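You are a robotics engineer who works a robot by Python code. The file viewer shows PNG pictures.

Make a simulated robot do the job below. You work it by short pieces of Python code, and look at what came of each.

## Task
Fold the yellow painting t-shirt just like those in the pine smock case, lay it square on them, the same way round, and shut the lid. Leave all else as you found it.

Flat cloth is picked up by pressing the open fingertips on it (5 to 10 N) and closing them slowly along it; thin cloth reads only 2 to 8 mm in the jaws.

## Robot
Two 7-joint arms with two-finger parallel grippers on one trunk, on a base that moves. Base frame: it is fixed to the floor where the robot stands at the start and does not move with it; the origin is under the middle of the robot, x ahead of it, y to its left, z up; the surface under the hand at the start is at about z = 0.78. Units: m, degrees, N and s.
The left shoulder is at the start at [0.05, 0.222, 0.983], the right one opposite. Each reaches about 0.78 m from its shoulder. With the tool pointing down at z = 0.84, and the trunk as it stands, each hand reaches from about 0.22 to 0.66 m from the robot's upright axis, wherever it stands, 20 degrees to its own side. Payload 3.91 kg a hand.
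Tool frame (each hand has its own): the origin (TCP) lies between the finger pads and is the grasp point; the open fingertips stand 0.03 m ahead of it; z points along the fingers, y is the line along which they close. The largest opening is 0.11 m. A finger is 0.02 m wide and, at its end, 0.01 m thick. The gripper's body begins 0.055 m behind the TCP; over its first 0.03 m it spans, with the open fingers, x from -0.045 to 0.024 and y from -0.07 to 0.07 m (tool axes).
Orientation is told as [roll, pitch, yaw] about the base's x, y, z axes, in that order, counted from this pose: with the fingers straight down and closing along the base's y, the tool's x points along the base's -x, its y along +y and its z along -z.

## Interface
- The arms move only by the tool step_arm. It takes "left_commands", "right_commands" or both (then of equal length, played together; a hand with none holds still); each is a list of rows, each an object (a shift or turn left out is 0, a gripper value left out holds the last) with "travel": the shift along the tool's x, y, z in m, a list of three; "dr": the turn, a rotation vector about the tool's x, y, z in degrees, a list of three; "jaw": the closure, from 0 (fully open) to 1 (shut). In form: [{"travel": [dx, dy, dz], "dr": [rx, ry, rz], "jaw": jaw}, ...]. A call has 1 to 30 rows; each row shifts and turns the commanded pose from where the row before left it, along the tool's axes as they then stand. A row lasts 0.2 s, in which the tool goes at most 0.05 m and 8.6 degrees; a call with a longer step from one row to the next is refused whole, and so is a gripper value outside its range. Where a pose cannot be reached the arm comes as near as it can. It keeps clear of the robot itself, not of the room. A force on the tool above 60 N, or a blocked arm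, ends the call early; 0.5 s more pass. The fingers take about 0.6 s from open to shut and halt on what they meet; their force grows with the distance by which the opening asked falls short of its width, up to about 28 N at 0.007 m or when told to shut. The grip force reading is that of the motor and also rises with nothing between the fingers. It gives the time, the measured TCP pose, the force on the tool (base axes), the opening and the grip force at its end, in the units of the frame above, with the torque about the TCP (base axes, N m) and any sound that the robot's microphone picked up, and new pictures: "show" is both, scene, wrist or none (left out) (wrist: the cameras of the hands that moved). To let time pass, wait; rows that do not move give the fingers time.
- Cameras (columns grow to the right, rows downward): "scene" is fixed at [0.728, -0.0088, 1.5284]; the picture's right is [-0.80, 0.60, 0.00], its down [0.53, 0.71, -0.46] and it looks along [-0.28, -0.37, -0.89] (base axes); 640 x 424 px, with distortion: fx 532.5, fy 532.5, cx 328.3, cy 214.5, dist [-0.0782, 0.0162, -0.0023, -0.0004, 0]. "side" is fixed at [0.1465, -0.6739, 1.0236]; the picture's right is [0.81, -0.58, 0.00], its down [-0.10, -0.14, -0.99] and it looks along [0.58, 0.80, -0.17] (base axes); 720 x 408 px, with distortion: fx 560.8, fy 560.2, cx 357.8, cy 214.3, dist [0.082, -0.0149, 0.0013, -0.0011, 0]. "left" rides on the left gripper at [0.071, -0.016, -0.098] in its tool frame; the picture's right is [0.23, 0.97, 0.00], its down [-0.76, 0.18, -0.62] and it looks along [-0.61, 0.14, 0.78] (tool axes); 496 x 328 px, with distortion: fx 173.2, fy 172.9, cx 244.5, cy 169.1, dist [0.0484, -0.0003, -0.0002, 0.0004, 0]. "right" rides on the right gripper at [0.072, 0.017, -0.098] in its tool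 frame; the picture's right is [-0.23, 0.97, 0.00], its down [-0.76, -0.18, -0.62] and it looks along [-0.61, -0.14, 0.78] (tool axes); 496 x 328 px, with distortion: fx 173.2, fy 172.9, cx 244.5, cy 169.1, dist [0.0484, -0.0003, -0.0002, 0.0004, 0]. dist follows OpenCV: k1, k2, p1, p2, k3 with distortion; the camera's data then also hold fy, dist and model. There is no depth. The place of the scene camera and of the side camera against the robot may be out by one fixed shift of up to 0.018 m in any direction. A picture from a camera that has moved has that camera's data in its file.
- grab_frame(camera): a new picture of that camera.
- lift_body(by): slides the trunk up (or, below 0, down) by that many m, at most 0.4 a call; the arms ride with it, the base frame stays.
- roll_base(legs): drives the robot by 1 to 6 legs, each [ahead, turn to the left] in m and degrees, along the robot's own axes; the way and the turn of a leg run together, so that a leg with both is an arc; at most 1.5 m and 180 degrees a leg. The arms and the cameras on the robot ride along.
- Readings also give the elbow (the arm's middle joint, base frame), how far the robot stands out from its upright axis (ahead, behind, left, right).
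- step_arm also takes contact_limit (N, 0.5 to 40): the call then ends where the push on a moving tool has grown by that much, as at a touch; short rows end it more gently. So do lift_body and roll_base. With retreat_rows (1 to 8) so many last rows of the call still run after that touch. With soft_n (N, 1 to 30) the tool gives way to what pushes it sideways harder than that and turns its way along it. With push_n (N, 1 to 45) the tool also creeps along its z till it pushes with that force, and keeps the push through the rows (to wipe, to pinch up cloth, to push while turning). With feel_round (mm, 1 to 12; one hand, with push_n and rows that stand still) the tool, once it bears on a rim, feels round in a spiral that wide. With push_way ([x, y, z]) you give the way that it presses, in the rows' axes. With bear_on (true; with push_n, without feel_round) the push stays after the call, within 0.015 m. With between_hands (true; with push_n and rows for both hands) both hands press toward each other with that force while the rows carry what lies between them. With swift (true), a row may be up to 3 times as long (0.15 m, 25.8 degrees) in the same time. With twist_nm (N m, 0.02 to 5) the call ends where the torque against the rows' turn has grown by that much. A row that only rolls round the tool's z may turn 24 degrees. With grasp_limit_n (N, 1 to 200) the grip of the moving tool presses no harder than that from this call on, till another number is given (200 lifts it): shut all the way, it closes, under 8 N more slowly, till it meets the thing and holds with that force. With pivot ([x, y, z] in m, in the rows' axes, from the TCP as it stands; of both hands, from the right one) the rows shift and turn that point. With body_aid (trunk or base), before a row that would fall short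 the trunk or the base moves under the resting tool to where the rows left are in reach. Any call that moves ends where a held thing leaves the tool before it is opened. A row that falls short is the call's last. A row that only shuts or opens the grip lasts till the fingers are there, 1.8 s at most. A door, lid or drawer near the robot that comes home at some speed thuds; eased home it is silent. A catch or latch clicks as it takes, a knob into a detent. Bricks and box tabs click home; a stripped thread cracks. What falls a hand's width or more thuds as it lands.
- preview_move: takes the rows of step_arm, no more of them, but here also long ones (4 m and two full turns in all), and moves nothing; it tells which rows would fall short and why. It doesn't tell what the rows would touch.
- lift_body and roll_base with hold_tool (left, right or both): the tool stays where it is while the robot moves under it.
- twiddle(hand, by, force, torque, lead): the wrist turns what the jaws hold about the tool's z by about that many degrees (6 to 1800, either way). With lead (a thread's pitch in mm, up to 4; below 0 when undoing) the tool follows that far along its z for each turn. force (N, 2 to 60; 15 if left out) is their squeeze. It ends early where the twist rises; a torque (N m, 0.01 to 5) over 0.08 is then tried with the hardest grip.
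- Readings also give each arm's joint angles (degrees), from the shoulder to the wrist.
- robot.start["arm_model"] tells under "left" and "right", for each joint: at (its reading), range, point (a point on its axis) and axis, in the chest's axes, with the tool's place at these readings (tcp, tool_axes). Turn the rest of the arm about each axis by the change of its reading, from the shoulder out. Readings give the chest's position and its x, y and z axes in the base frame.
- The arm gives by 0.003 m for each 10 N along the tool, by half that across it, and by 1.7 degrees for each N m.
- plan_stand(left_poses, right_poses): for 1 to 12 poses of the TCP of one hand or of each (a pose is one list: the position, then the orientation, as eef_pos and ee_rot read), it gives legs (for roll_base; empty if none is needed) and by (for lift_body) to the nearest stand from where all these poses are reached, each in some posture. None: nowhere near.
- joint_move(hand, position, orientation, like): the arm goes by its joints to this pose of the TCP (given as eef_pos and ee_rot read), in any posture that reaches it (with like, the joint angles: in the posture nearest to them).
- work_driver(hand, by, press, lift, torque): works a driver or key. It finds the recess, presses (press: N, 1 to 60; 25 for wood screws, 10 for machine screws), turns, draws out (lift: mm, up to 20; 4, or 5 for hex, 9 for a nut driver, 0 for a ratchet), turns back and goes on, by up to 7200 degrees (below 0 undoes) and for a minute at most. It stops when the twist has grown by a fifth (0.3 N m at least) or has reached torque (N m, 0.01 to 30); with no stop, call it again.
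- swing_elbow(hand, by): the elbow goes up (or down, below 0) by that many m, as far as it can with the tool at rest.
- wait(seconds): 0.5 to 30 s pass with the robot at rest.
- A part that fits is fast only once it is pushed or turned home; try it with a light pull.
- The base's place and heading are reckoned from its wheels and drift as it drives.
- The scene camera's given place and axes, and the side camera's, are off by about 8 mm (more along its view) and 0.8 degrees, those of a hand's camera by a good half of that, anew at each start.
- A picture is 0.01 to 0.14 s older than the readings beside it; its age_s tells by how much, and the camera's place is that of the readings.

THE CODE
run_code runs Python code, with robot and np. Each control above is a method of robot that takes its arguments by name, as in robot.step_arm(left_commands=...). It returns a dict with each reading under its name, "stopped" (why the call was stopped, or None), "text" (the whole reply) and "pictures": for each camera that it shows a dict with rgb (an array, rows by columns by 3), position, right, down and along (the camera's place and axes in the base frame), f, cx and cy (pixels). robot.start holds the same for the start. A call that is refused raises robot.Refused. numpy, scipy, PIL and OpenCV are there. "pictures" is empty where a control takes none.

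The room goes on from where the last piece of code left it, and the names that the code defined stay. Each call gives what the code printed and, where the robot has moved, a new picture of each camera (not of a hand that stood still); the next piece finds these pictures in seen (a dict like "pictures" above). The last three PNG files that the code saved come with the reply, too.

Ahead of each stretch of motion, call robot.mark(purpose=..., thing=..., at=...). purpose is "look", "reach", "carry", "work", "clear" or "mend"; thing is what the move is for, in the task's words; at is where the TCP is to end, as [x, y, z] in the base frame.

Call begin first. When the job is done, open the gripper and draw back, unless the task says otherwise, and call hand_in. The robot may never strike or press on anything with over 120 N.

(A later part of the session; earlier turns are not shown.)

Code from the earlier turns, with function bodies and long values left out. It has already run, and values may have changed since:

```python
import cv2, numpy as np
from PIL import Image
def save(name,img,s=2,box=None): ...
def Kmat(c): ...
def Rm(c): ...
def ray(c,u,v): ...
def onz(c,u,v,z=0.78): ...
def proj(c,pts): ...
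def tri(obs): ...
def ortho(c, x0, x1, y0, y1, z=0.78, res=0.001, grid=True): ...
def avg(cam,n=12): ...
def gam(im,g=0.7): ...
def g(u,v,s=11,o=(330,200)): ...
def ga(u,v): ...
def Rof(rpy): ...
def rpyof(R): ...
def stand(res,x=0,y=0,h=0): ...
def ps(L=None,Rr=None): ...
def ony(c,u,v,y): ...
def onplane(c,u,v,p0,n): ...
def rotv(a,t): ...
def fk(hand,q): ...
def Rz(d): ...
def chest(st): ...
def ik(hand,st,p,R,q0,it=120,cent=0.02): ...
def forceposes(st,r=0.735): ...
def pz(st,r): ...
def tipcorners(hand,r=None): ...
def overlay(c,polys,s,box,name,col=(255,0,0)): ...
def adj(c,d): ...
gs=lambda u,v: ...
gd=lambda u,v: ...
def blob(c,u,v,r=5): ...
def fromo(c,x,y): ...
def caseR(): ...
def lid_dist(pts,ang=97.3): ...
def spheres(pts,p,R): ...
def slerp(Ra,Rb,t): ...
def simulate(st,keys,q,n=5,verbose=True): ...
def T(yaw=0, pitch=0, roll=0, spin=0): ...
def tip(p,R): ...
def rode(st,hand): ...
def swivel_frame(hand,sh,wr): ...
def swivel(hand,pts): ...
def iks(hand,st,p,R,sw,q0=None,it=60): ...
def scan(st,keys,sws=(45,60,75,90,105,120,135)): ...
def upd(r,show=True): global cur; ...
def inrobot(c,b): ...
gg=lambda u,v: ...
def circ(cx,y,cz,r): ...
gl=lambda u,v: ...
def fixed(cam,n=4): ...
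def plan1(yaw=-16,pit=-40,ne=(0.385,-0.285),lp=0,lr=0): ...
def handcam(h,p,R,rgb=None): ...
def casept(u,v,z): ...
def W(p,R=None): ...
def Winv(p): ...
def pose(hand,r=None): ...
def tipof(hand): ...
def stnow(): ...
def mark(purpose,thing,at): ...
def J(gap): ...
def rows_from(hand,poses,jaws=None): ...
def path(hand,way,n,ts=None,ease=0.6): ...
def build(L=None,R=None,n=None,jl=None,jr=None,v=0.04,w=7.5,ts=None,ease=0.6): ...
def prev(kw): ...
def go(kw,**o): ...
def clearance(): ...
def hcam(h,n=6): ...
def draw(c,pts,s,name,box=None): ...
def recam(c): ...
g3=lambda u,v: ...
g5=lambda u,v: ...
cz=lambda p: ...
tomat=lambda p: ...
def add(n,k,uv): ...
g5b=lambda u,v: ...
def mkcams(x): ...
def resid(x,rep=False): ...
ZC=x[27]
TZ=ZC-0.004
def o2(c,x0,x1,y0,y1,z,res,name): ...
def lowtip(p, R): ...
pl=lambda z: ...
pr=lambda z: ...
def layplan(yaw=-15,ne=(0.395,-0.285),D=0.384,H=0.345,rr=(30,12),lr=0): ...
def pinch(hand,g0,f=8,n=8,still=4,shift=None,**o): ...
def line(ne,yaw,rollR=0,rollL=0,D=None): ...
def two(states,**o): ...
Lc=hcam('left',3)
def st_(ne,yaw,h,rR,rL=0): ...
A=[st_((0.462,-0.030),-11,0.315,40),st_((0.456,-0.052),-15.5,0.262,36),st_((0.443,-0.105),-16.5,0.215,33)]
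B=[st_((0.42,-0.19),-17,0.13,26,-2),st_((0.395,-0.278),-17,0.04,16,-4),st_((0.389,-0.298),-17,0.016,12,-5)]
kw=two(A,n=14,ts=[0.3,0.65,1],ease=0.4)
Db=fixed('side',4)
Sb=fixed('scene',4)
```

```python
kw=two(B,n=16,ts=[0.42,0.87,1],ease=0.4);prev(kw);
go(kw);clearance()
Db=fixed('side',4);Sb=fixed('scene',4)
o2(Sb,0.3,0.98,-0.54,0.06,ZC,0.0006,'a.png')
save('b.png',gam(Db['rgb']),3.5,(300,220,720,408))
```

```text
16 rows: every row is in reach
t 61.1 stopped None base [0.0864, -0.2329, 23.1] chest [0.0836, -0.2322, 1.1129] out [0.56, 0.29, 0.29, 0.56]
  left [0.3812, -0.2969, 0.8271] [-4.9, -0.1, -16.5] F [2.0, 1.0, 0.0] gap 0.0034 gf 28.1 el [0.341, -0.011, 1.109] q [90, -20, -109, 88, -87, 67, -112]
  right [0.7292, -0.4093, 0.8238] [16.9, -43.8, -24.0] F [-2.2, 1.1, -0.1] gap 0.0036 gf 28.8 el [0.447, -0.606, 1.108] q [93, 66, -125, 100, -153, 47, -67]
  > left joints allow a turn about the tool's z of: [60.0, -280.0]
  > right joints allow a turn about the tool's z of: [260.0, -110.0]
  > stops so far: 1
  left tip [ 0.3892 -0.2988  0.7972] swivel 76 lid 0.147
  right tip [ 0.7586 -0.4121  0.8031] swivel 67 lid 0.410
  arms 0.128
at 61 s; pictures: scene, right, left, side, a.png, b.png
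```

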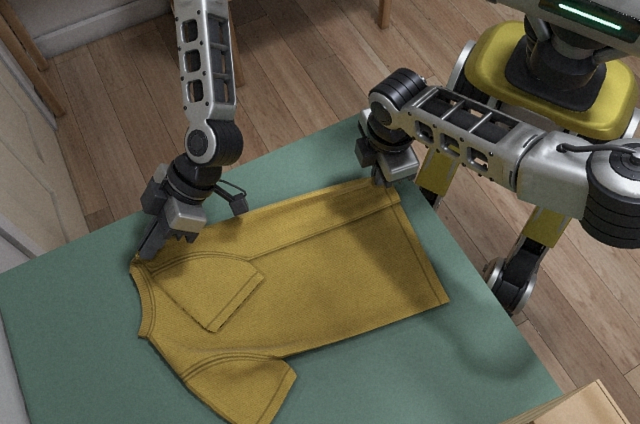

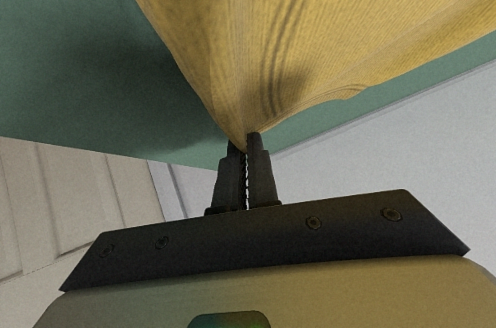

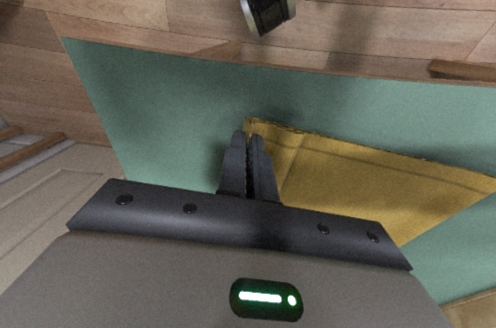

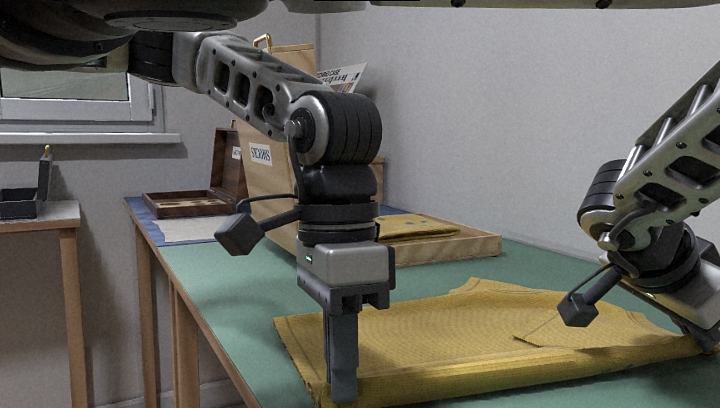

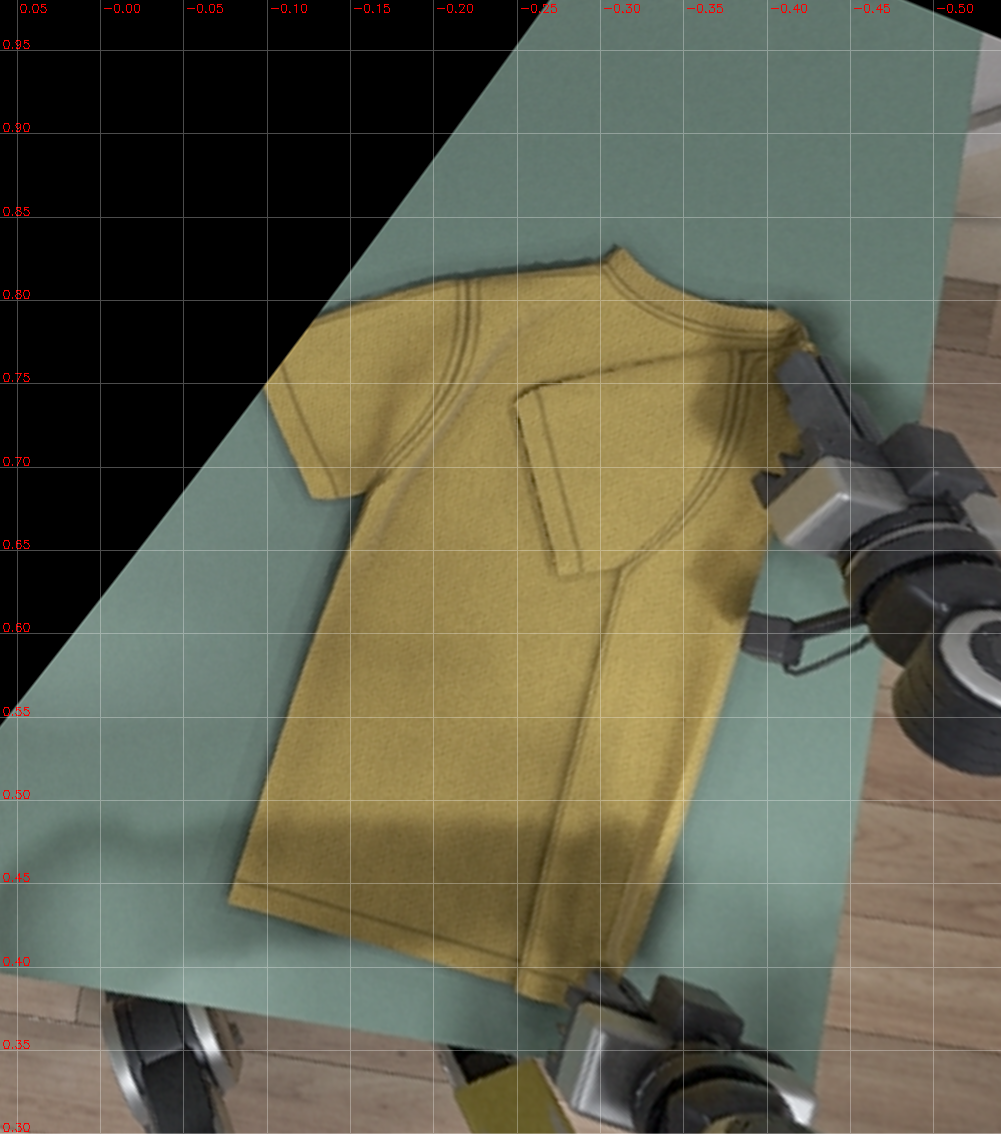

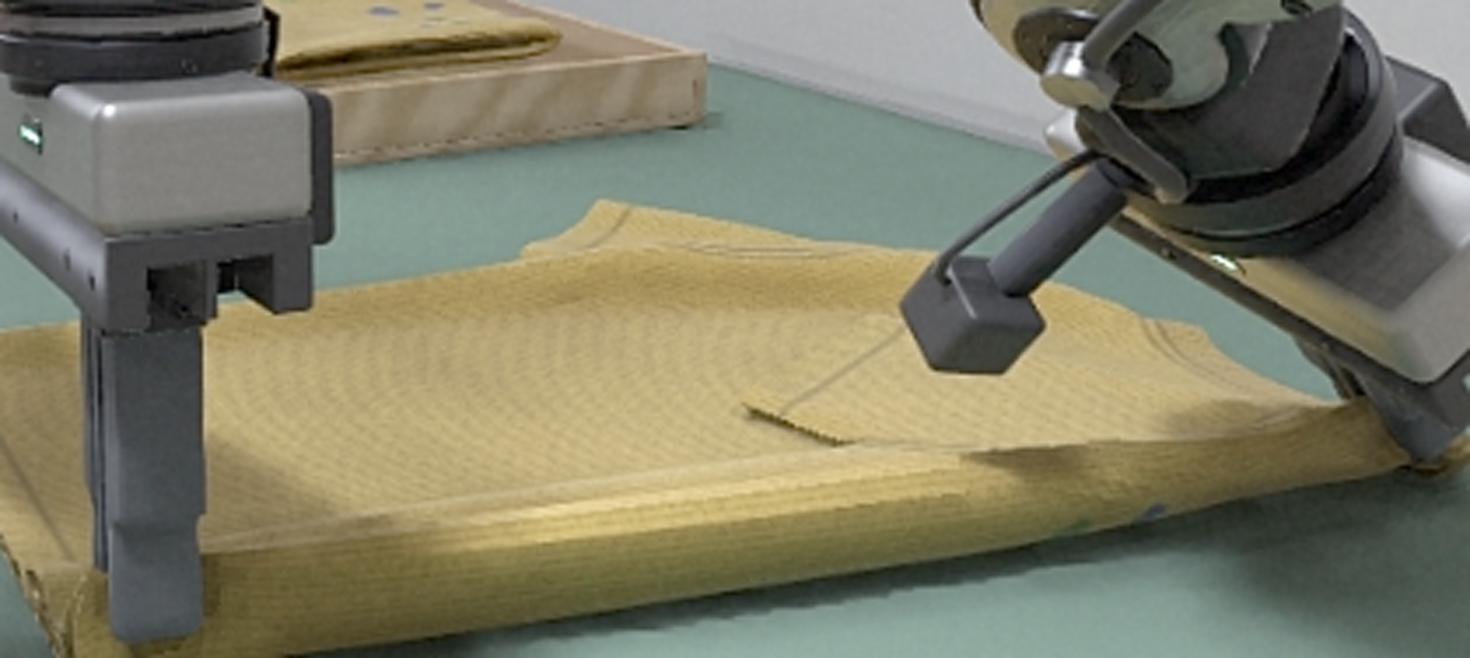

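```python
ay=Rz(-17)[:,1];Z=np.array([0,0,1.])
def sh_(hand,d,R=None): p,Q=pose(hand);return (p+np.array(d),Q if R is None else R)
def seq(hand,items):
    return rows_from(hand,[a for a,b in items],[b for a,b in items])
kw={}
for h in ('left','right'):
    it=[(sh_(h,-0.003*ay),J(0.012)),(sh_(h,-0.007*ay),J(0.02)),(sh_(h,-0.011*ay),J(0.028)),(sh_(h,-0.012*ay+0.003*Z),J(0.032)),(sh_(h,-0.013*ay+0.012*Z),J(0.032)),(sh_(h,-0.012*ay+0.03*Z),J(0.032)),(sh_(h,-0.008*ay+0.055*Z),J(0.032)),(sh_(h,0.08*Z),J(0.032)),(sh_(h,0.005*ay+0.095*Z),J(0.032))]
    kw[h+'_commands']=seq(h,it)
prev(kw)
mark('clear','yellow painting t-shirt',sh_('right',0.095*Z)[0])
go(kw);clearance()
Db=fixed('side',4);Sb=fixed('scene',4)
o2(Sb,0.3,0.98,-0.54,0.06,ZC,0.0006,'a.png')
save('b.png',gam(Db['rgb']),3.2,(250,220,720,408))
```

```text
9 rows: every row is in reach
t 63.5 stopped None base [0.0864, -0.2329, 23.1] chest [0.0837, -0.2323, 1.1129] out [0.57, 0.29, 0.29, 0.56]
  left [0.3823, -0.2913, 0.923] [-4.9, -0.2, -16.5] F [1.1, -0.8, -0.5] gap 0.0323 gf 0.0 el [0.337, 0.005, 1.157] q [100, -16, -97, 92, -79, 76, -113]
  right [0.7307, -0.4039, 0.919] [17.0, -43.7, -24.1] F [-0.4, -0.5, -1.3] gap 0.0316 gf 0.1 el [0.429, -0.626, 1.132] q [105, 71, -120, 107, -138, 56, -83]
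  > left joints allow a turn about the tool's z of: [60.0, -230.0]
  > right joints allow a turn about the tool's z of: [260.0, -100.0]
  > stops so far: 1
  left tip [ 0.3904 -0.2933  0.8931] swivel 77 lid 0.145
  right tip [ 0.7601 -0.4067  0.8983] swivel 76 lid 0.409
  arms 0.116
at 63 s; pictures: scene, right, left, side, a.png, b.png
```

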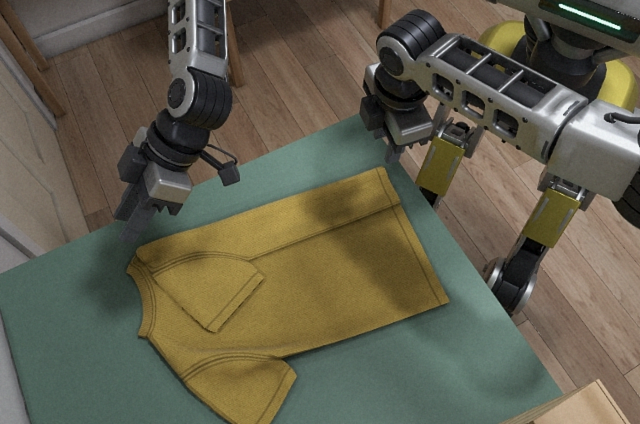

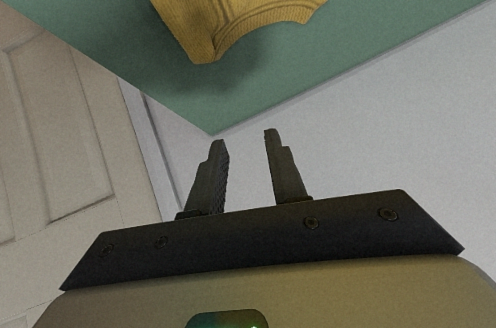

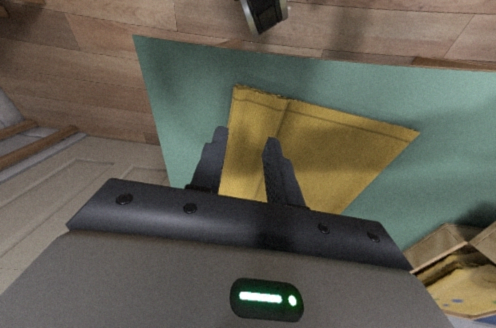

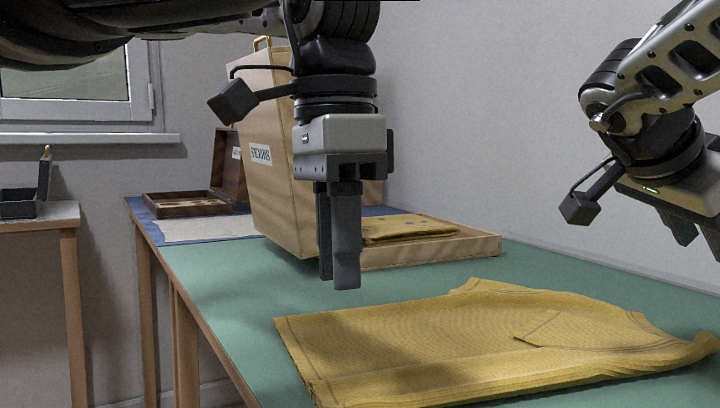

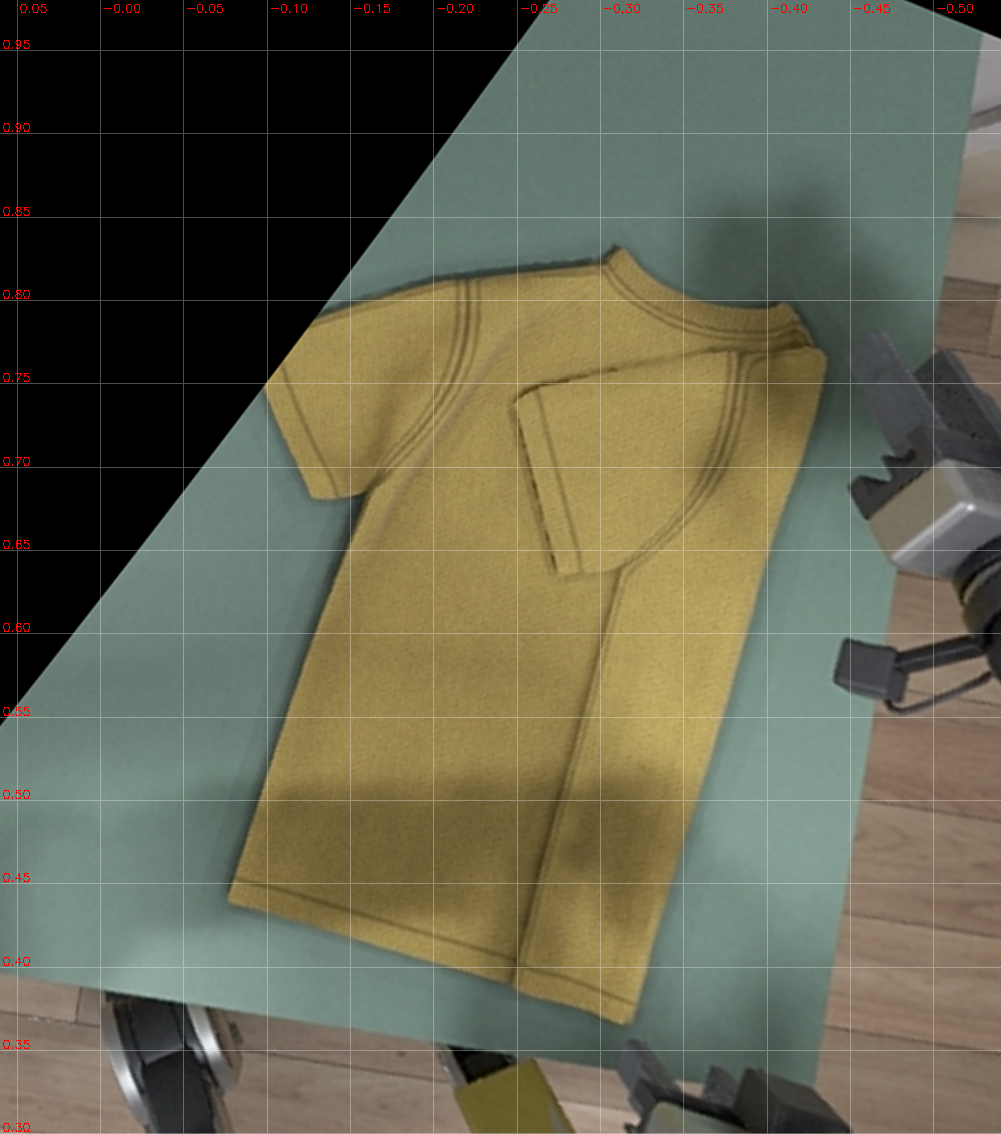

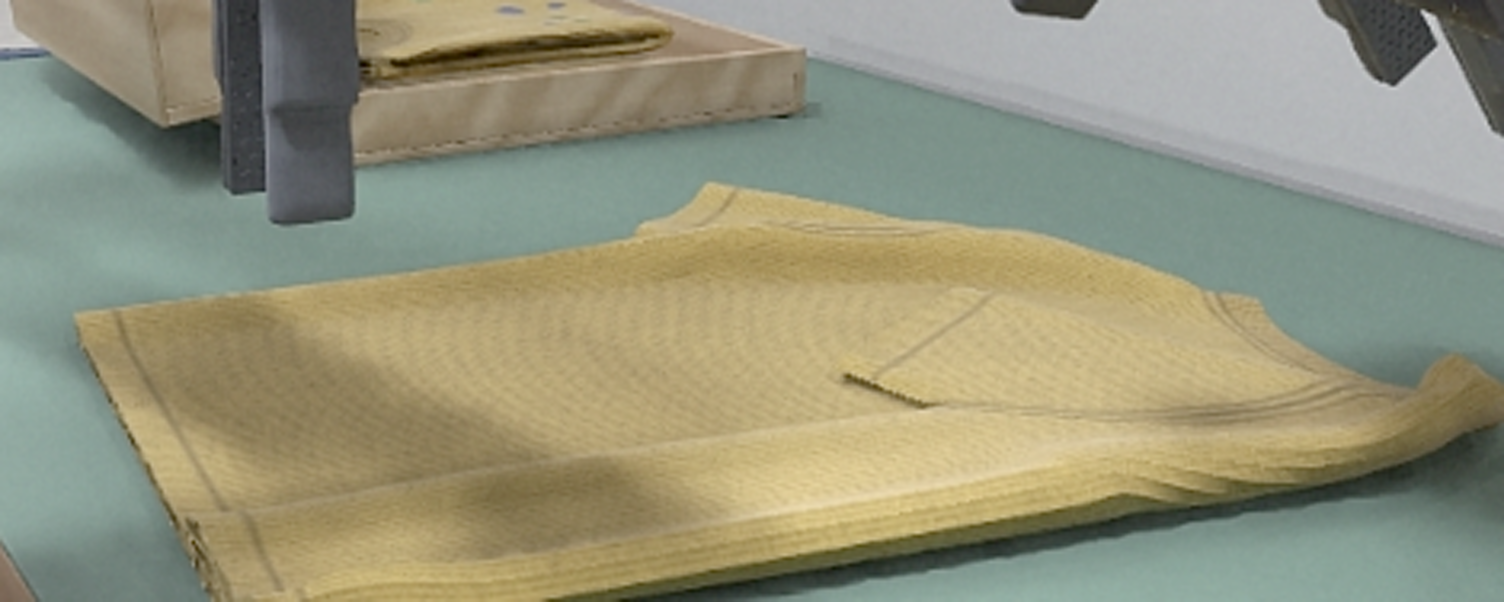

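```python
O=np.array([0.366,-0.318,0.]);YW=-16.7
def ab(a,b,h=0): return O+Rz(YW)@np.array([a,b,0])+[0,0,TZ+h]
def toab(p): q=Rz(-YW)@(np.array(p)-O);return np.array([q[0],q[1],p[2]-TZ])
tipS=onz(Db,*g(712,183,3.2,(250,220)),ZC);print('sleeve tip',tipS,toab(tipS))
RS=T(YW,-32)
kw=build(L=[tip(ab(0.02,0.15,0.11),T(YW)),tip(ab(0.02,0.237,0.05),T(YW))],R=[lowtip(ab(0.34,0.18,0.13),RS),lowtip(ab(0.322,0.305,0.06),RS)],jl=J(0.034),jr=J(0.036),ts=[0.55,1],v=0.035)
prev(kw)
mark('reach','yellow painting t-shirt',lowtip(ab(0.322,0.305,0.0),RS)[0])
go(kw);clearance()
def orthoab(c,a0,a1,b0,b1,h,res,name=None,gm=0.8):
    c=dict(c);Q=Rz(-YW);c['position']=Q@(np.array(c['position'])-O)
    for k in ('right','down','along'): c[k]=Q@np.array(c[k])
    c['rgb']=gam(c['rgb'],gm);im=ortho(c,a0,a1,b0,b1,z=TZ+h,res=res)
    if name: Image.fromarray(im).save(name)
    return im
Rc=hcam('right',5);Lc=hcam('left',5)
orthoab(Rc,0.2,0.46,0.1,0.4,0.004,0.0003,'a.png');orthoab(Lc,-0.04,0.12,0.05,0.33,0.004,0.0003,'b.png')
orthoab(Sb,-0.04,0.48,-0.05,0.38,0.004,0.0005,'c.png');
```

```text
sleeve tip [ 0.7861 -0.0741  0.7845] [0.3323 0.3544 0.004 ]
11 rows: every row is in reach
t 66.4 stopped None base [0.0864, -0.2329, 23.1] chest [0.0836, -0.2322, 1.1123] out [0.69, 0.29, 0.32, 0.32]
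  left [0.443, -0.097, 0.8593] [-0.2, 0.0, -16.5] F [1.2, -0.5, 1.4] gap 0.0344 gf 0.0 el [0.3, 0.141, 1.129] q [94, 11, -107, 98, -88, 74, -134]
  right [0.7457, -0.1137, 0.8697] [-0.2, -32.3, -16.2] F [-1.4, -1.6, -1.1] gap 0.0356 gf 0.1 el [0.499, -0.32, 1.105] q [90, 8, -112, 48, -109, 70, -92]
  > left joints allow a turn about the tool's z of: [30.0, -330.0]
  > right joints allow a turn about the tool's z of: [270.0, -80.0]
  > stops so far: 1
  left tip [ 0.4534 -0.0971  0.8293] swivel 76 lid 0.112
  right tip [ 0.7713 -0.1211  0.8443] swivel 70 lid 0.110
  arms 0.069
at 66 s; pictures: scene, right, left, side, a.png, b.png, c.png
```

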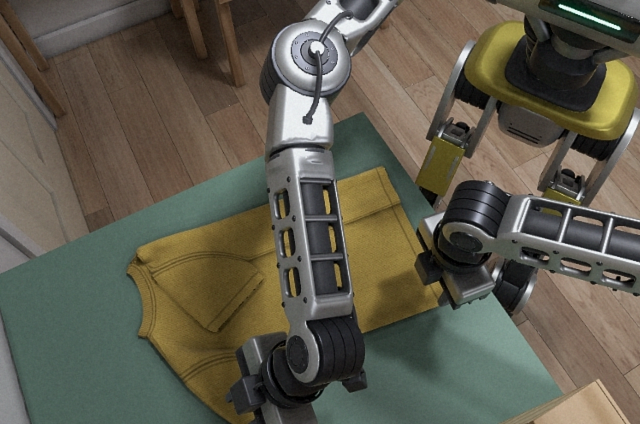

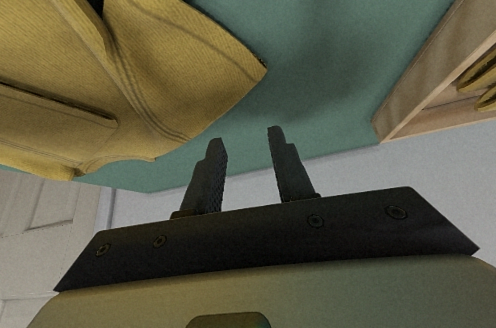

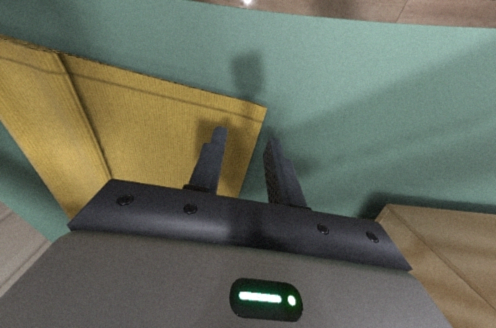

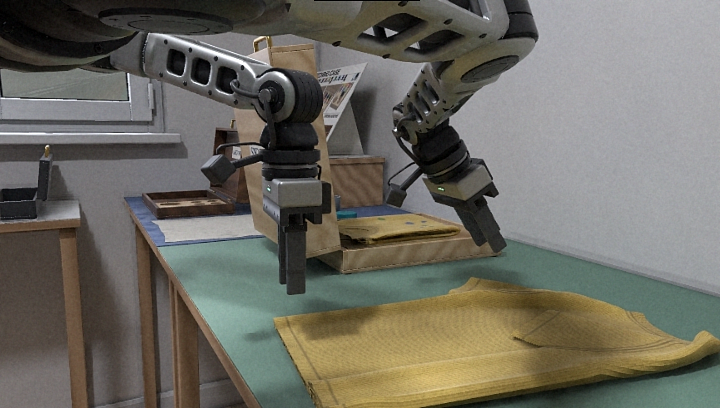

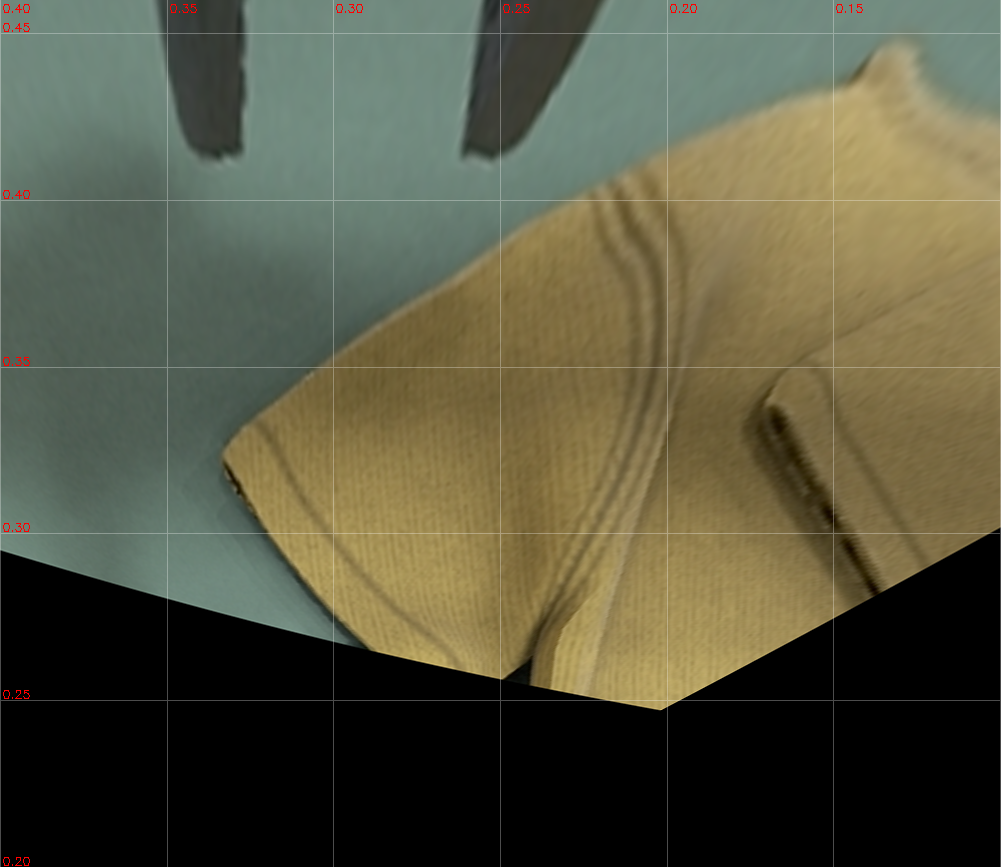

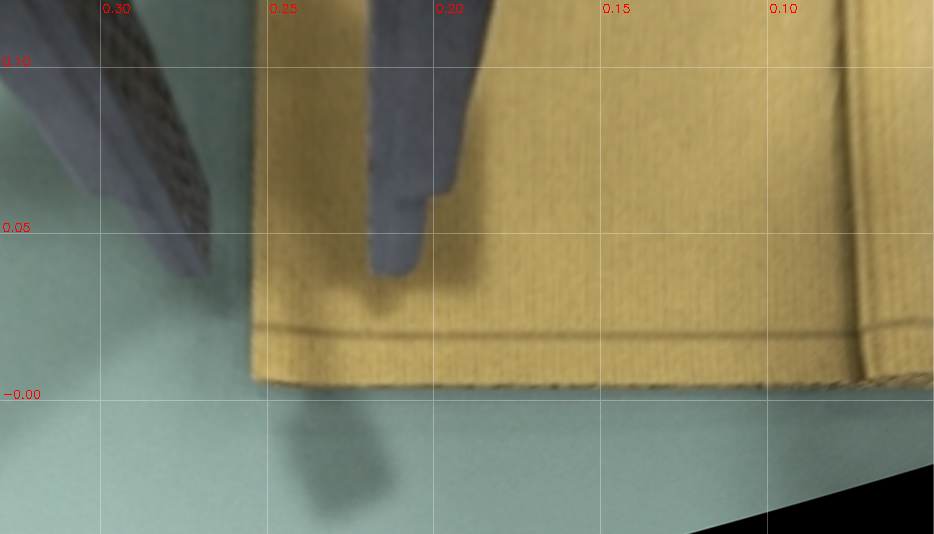

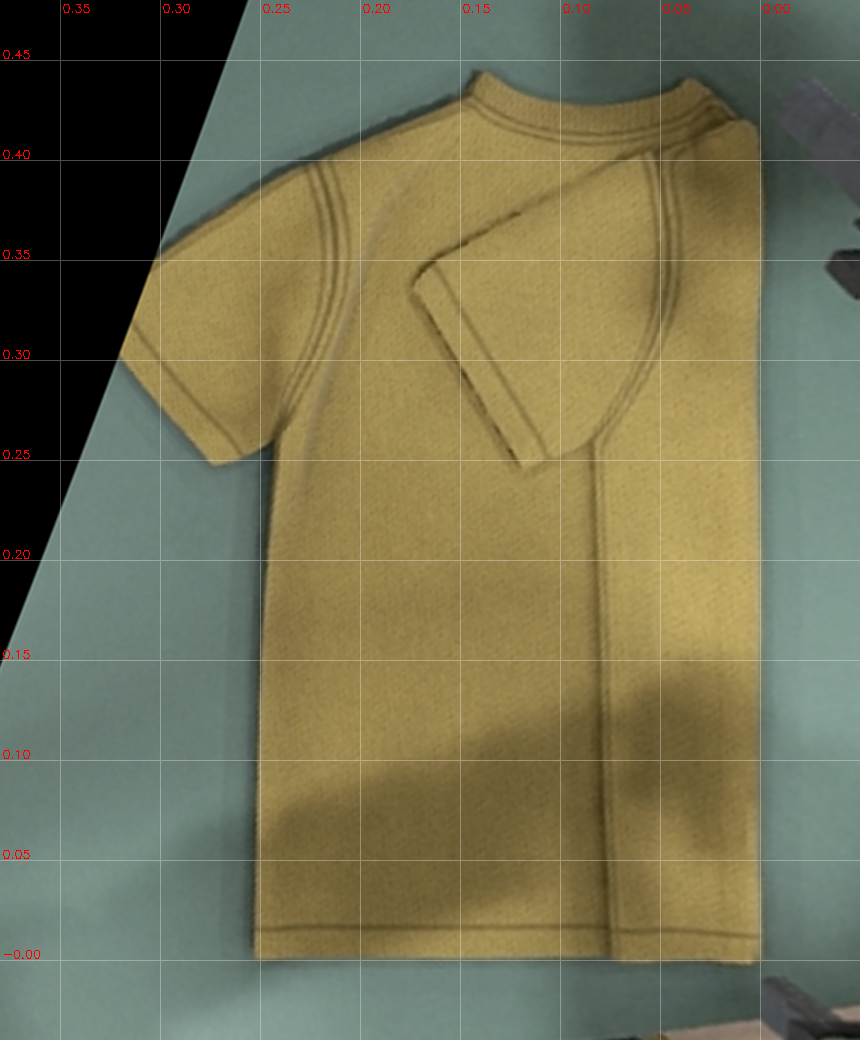

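```python
kw=build(L=[tip(ab(0.02,0.233,0.009),T(YW))],R=[lowtip(ab(0.322,0.304,0.012),RS)],v=0.016)
mark('reach','yellow painting t-shirt',lowtip(ab(0.322,0.304,0.0),RS)[0])
go(kw)
pinch('left',0.034,n=6,still=3,shift=-0.013*Rz(YW)[:,1])
pinch('right',0.036,n=6,still=4)
print(toab(tipof('left')),toab(tipof('right')))
Rc=hcam('right',3);Lc=hcam('left',3)
Image.fromarray(np.vstack([cv2.resize(gam(c['rgb'])[60:200,110:380],None,fx=4,fy=4,interpolation=cv2.INTER_CUBIC) for c in (Lc,Rc)])).save('a.png')
```

```text
t 67.6 stopped None base [0.0864, -0.2329, 23.1] chest [0.0835, -0.2323, 1.1124] out [0.69, 0.29, 0.31, 0.31]
  left [0.4423, -0.1006, 0.8197] [-0.2, 0.0, -16.0] F [2.1, 0.3, 1.8] gap 0.0344 gf 0.0 el [0.304, 0.134, 1.107] q [90, 9, -110, 96, -92, 70, -132]
  right [0.7446, -0.1144, 0.8234] [0.0, -31.9, -16.3] F [0.4, 0.7, 0.8] gap 0.0356 gf 0.0 el [0.493, -0.311, 1.078] q [85, 6, -113, 44, -110, 66, -91]
  > left joints allow a turn about the tool's z of: [40.0, -300.0]
  > right joints allow a turn about the tool's z of: [270.0, -80.0]
  > stops so far: 1
t 69.7 stopped None base [0.0864, -0.2329, 23.1] chest [0.0833, -0.2323, 1.1125] out [0.69, 0.29, 0.3, 0.31]
  left [0.4388, -0.1132, 0.8123] [0.0, -0.1, -16.0] F [2.5, 1.8, 8.0] gap 0.0 gf 21.5 el [0.309, 0.125, 1.102] q [89, 7, -110, 95, -93, 70, -130]
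  right [0.7446, -0.1146, 0.8233] [0.0, -31.9, -16.3] F [0.2, 0.8, -0.3] gap 0.0356 gf 0.0 el [0.493, -0.311, 1.077] q [85, 6, -113, 44, -110, 66, -91]
  > left joints allow a turn about the tool's z of: [40.0, -300.0]
  > stops so far: 1
tip [ 0.4491 -0.1132  0.7823]
t 73.3 stopped None base [0.0864, -0.2329, 23.1] chest [0.0826, -0.2324, 1.1124] out [0.68, 0.29, 0.3, 0.3]
  left [0.4384, -0.1133, 0.8123] [0.0, -0.2, -16.0] F [2.7, 0.9, 7.1] gap 0.0 gf 21.3 el [0.309, 0.125, 1.101] q [89, 7, -110, 95, -93, 70, -130]
  right [0.7452, -0.1131, 0.8124] [0.3, -32.1, -16.3] F [-1.2, 0.3, 7.7] gap 0.002 gf 27.8 el [0.49, -0.307, 1.069] q [83, 5, -113, 41, -111, 64, -91]
  > right joints allow a turn about the tool's z of: [270.0, -80.0]
  > stops so far: 1
tip [ 0.7708 -0.1202  0.787 ]
[0.0205 0.2198 0.0018] [0.3309 0.3057 0.0065]
at 73 s; pictures: scene, right, left, side, a.png
```

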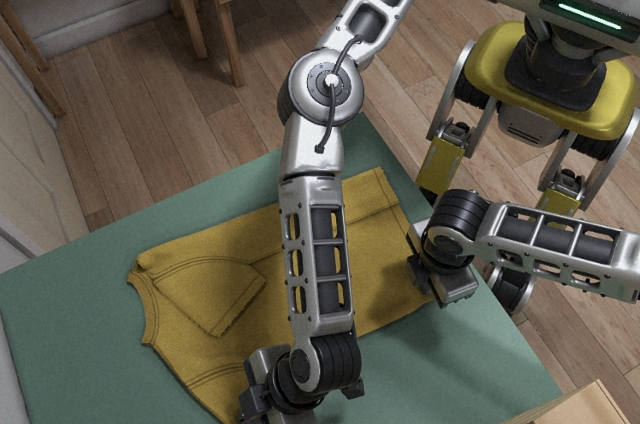

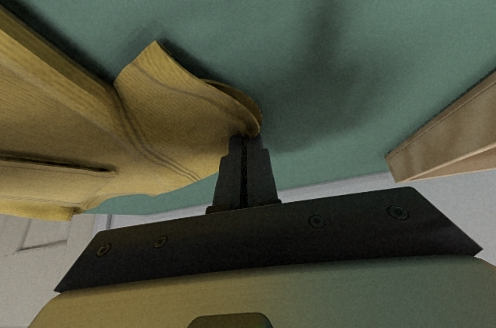

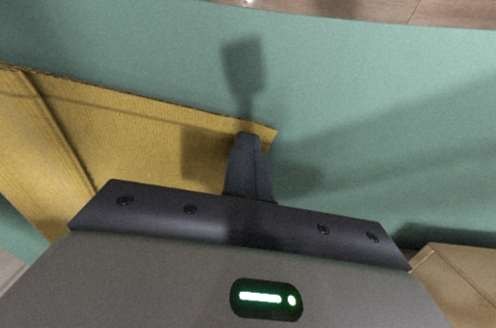

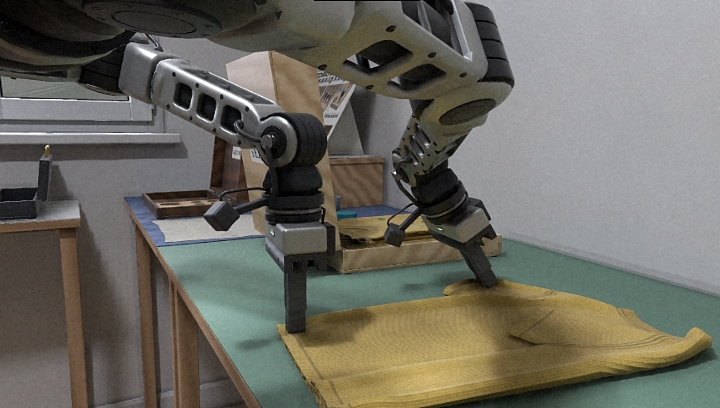

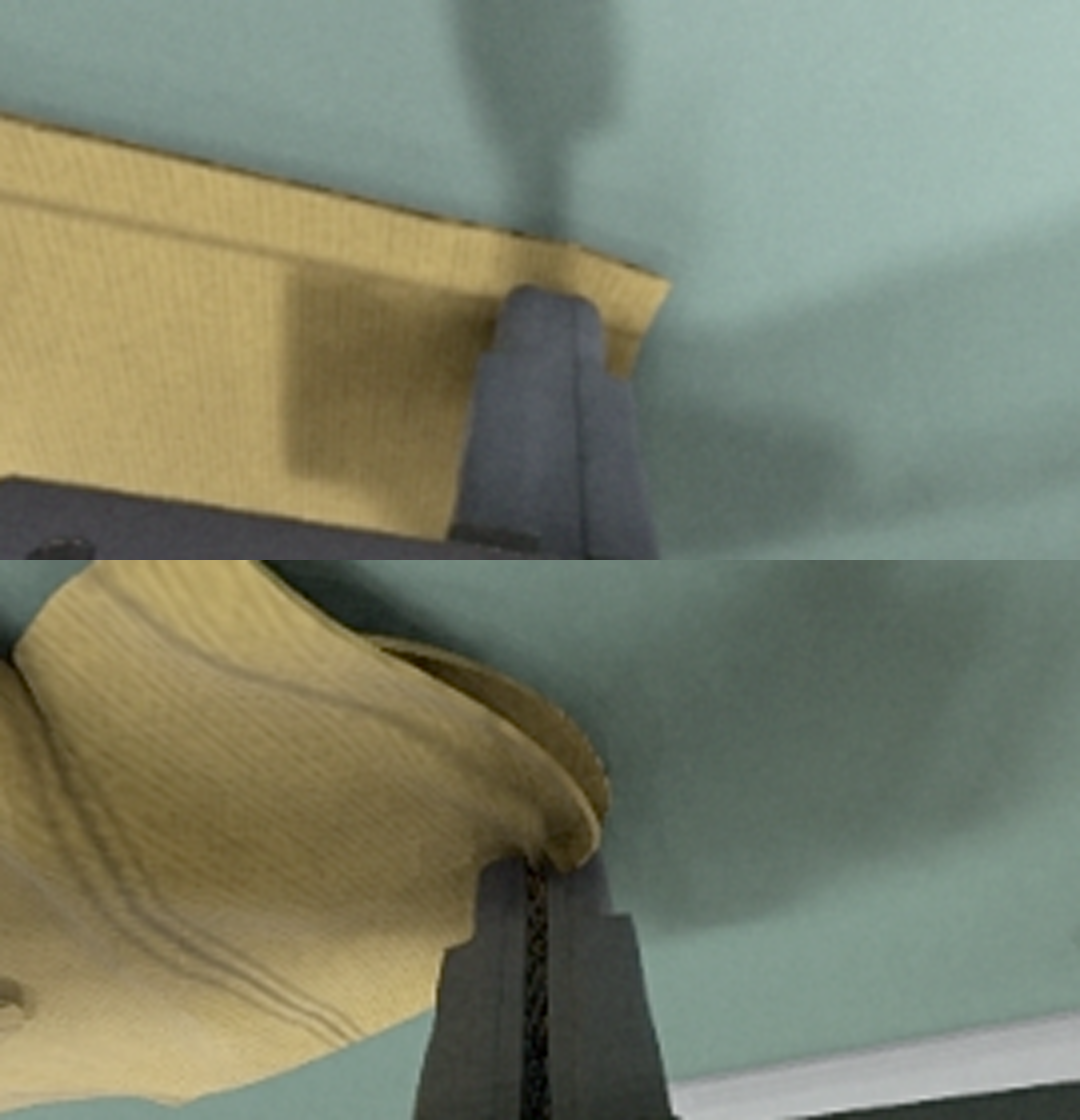

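```python
Sb=fixed('scene',4);Db=fixed('side',4)
orthoab(Sb,-0.04,0.48,-0.05,0.38,0.004,0.0005,'a.png');orthoab(Lc,-0.04,0.08,0.05,0.33,0.004,0.0003,'b.png')
save('c.png',gam(Db['rgb']),4.5,(260,250,600,400))
```

```text
at 73 s; pictures: a.png, b.png, c.png
```

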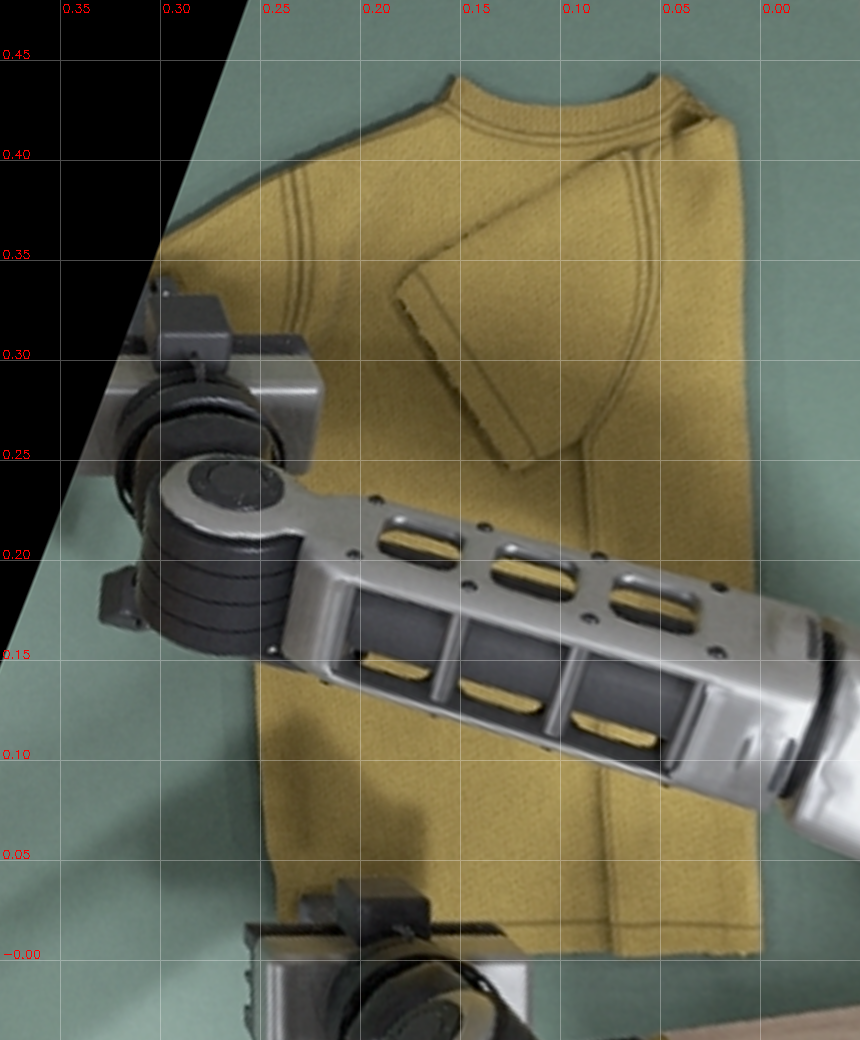

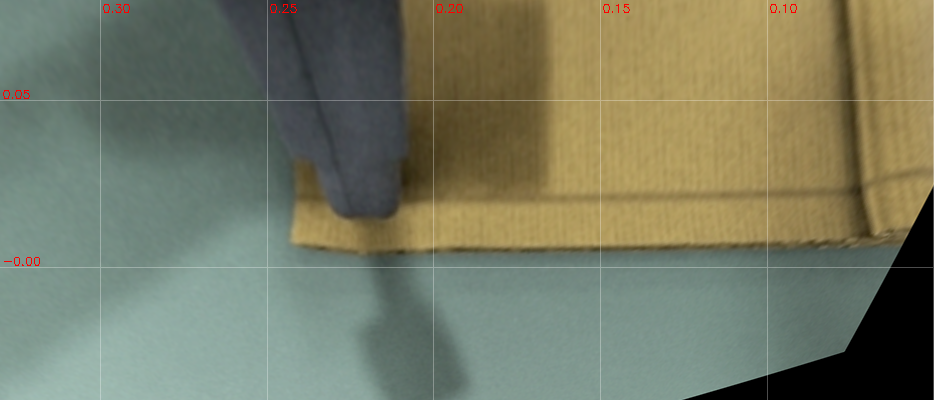

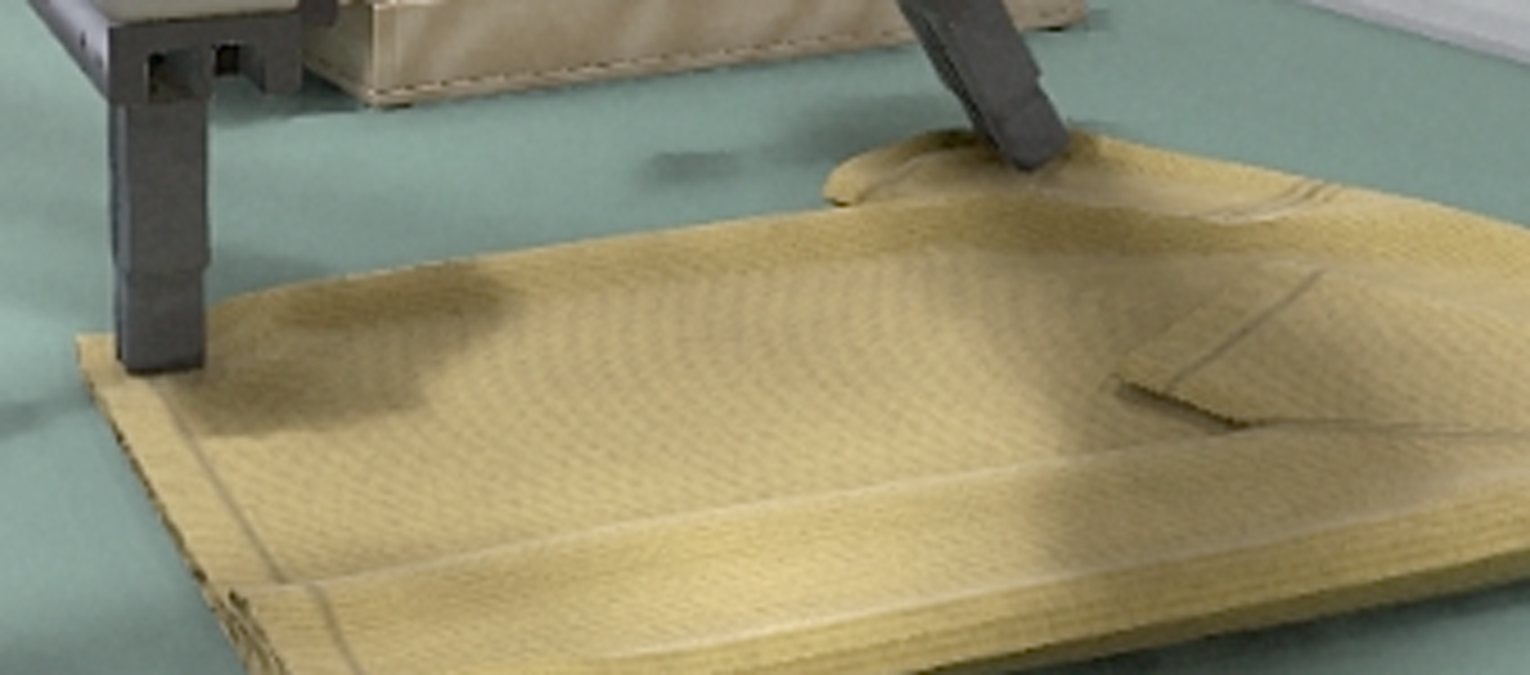

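```python
mark('mend','yellow painting t-shirt',tip(ab(0.021,0.234,0.002),T(YW))[0])
it=[(tip(ab(0.021,0.220,0.008),T(YW)),1.0),(tip(ab(0.021,0.223,0.013),T(YW)),J(0.02)),(tip(ab(0.021,0.230,0.014),T(YW)),J(0.056)),(tip(ab(0.021,0.234,0.011),T(YW)),J(0.056))]
go({'left_commands':seq('left',it)})
Lc=hcam('left',3);orthoab(Lc,-0.04,0.08,0.05,0.33,0.004,0.0003,'a.png');print(toab(tipof('left')))
```

```text
t 74.4 stopped None base [0.0864, -0.2329, 23.1] chest [0.0827, -0.2323, 1.1124] out [0.68, 0.29, 0.31, 0.3]
  left [0.4419, -0.1002, 0.8193] [0.2, 0.1, -16.0] F [2.3, -0.9, 1.0] gap 0.056 gf 0.0 el [0.305, 0.133, 1.106] q [90, 9, -110, 95, -92, 71, -132]
  right [0.7452, -0.1131, 0.8124] [0.2, -32.1, -16.3] F [-1.7, 0.0, 7.3] gap 0.002 gf 27.7 el [0.49, -0.307, 1.069] q [83, 5, -113, 41, -111, 64, -91]
  > left joints allow a turn about the tool's z of: [40.0, -300.0]
  > stops so far: 1
[0.02   0.2335 0.0088]
at 74 s; pictures: scene, left, side, a.png
```

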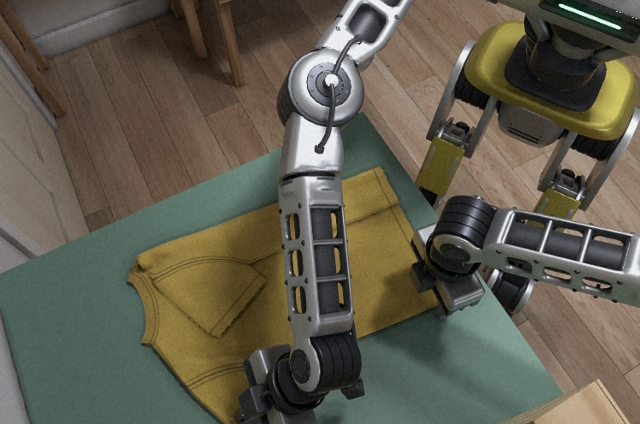

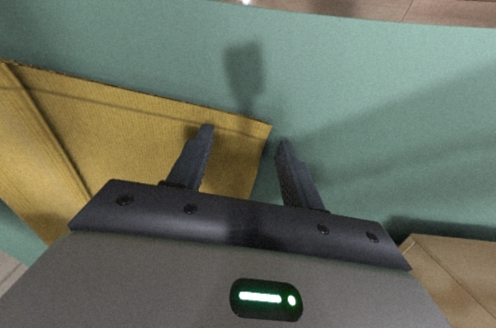

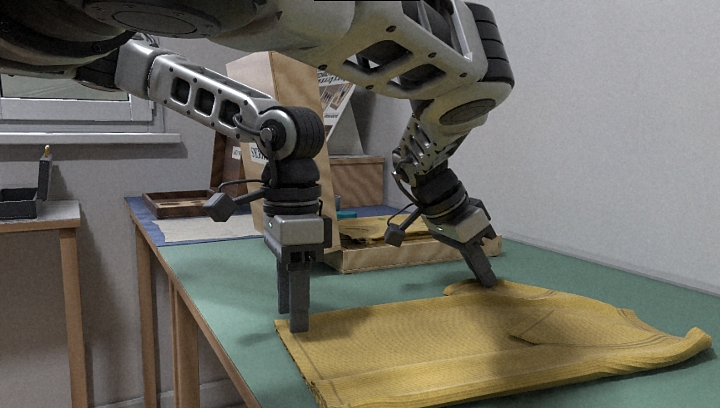

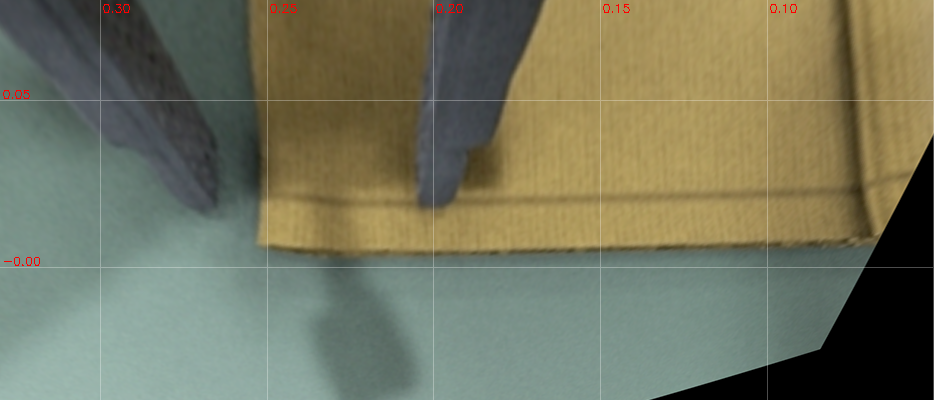

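```python
mark('reach','yellow painting t-shirt',tip(ab(0.021,0.234,0.002),T(YW))[0])
pinch('left',0.056,f=9,n=9,still=4)
print(toab(tipof('left')))
Lc=hcam('left',3);Sb=fixed('scene',4);Db=fixed('side',4)
save('a.png',gam(Lc['rgb']),5,(130,70,380,210));orthoab(Sb,-0.04,0.48,-0.05,0.38,0.004,0.0005,'b.png')
save('c.png',gam(Db['rgb']),4.5,(250,250,590,400))
```

```text
t 83.8 stopped None base [0.0864, -0.2329, 23.1] chest [0.0824, -0.2326, 1.1124] out [0.68, 0.29, 0.31, 0.3]
  left [0.4425, -0.1019, 0.812] [-0.1, -0.2, -16.1] F [1.4, -1.4, 9.1] gap 0.0071 gf 4.9 el [0.305, 0.132, 1.101] q [89, 9, -110, 95, -93, 70, -132]
  right [0.7451, -0.1132, 0.8124] [0.3, -32.2, -16.3] F [-1.1, 0.4, 7.8] gap 0.002 gf 28.3 el [0.49, -0.306, 1.0689] q [83, 5, -113, 41, -111, 64, -91]
  > left joints allow a turn about the tool's z of: [40.0, -330.0]
  > stops so far: 1
tip [ 0.453 -0.102  0.782]
[0.0212 0.2319 0.0015]
at 84 s; pictures: scene, left, side, a.png, b.png, c.png
```

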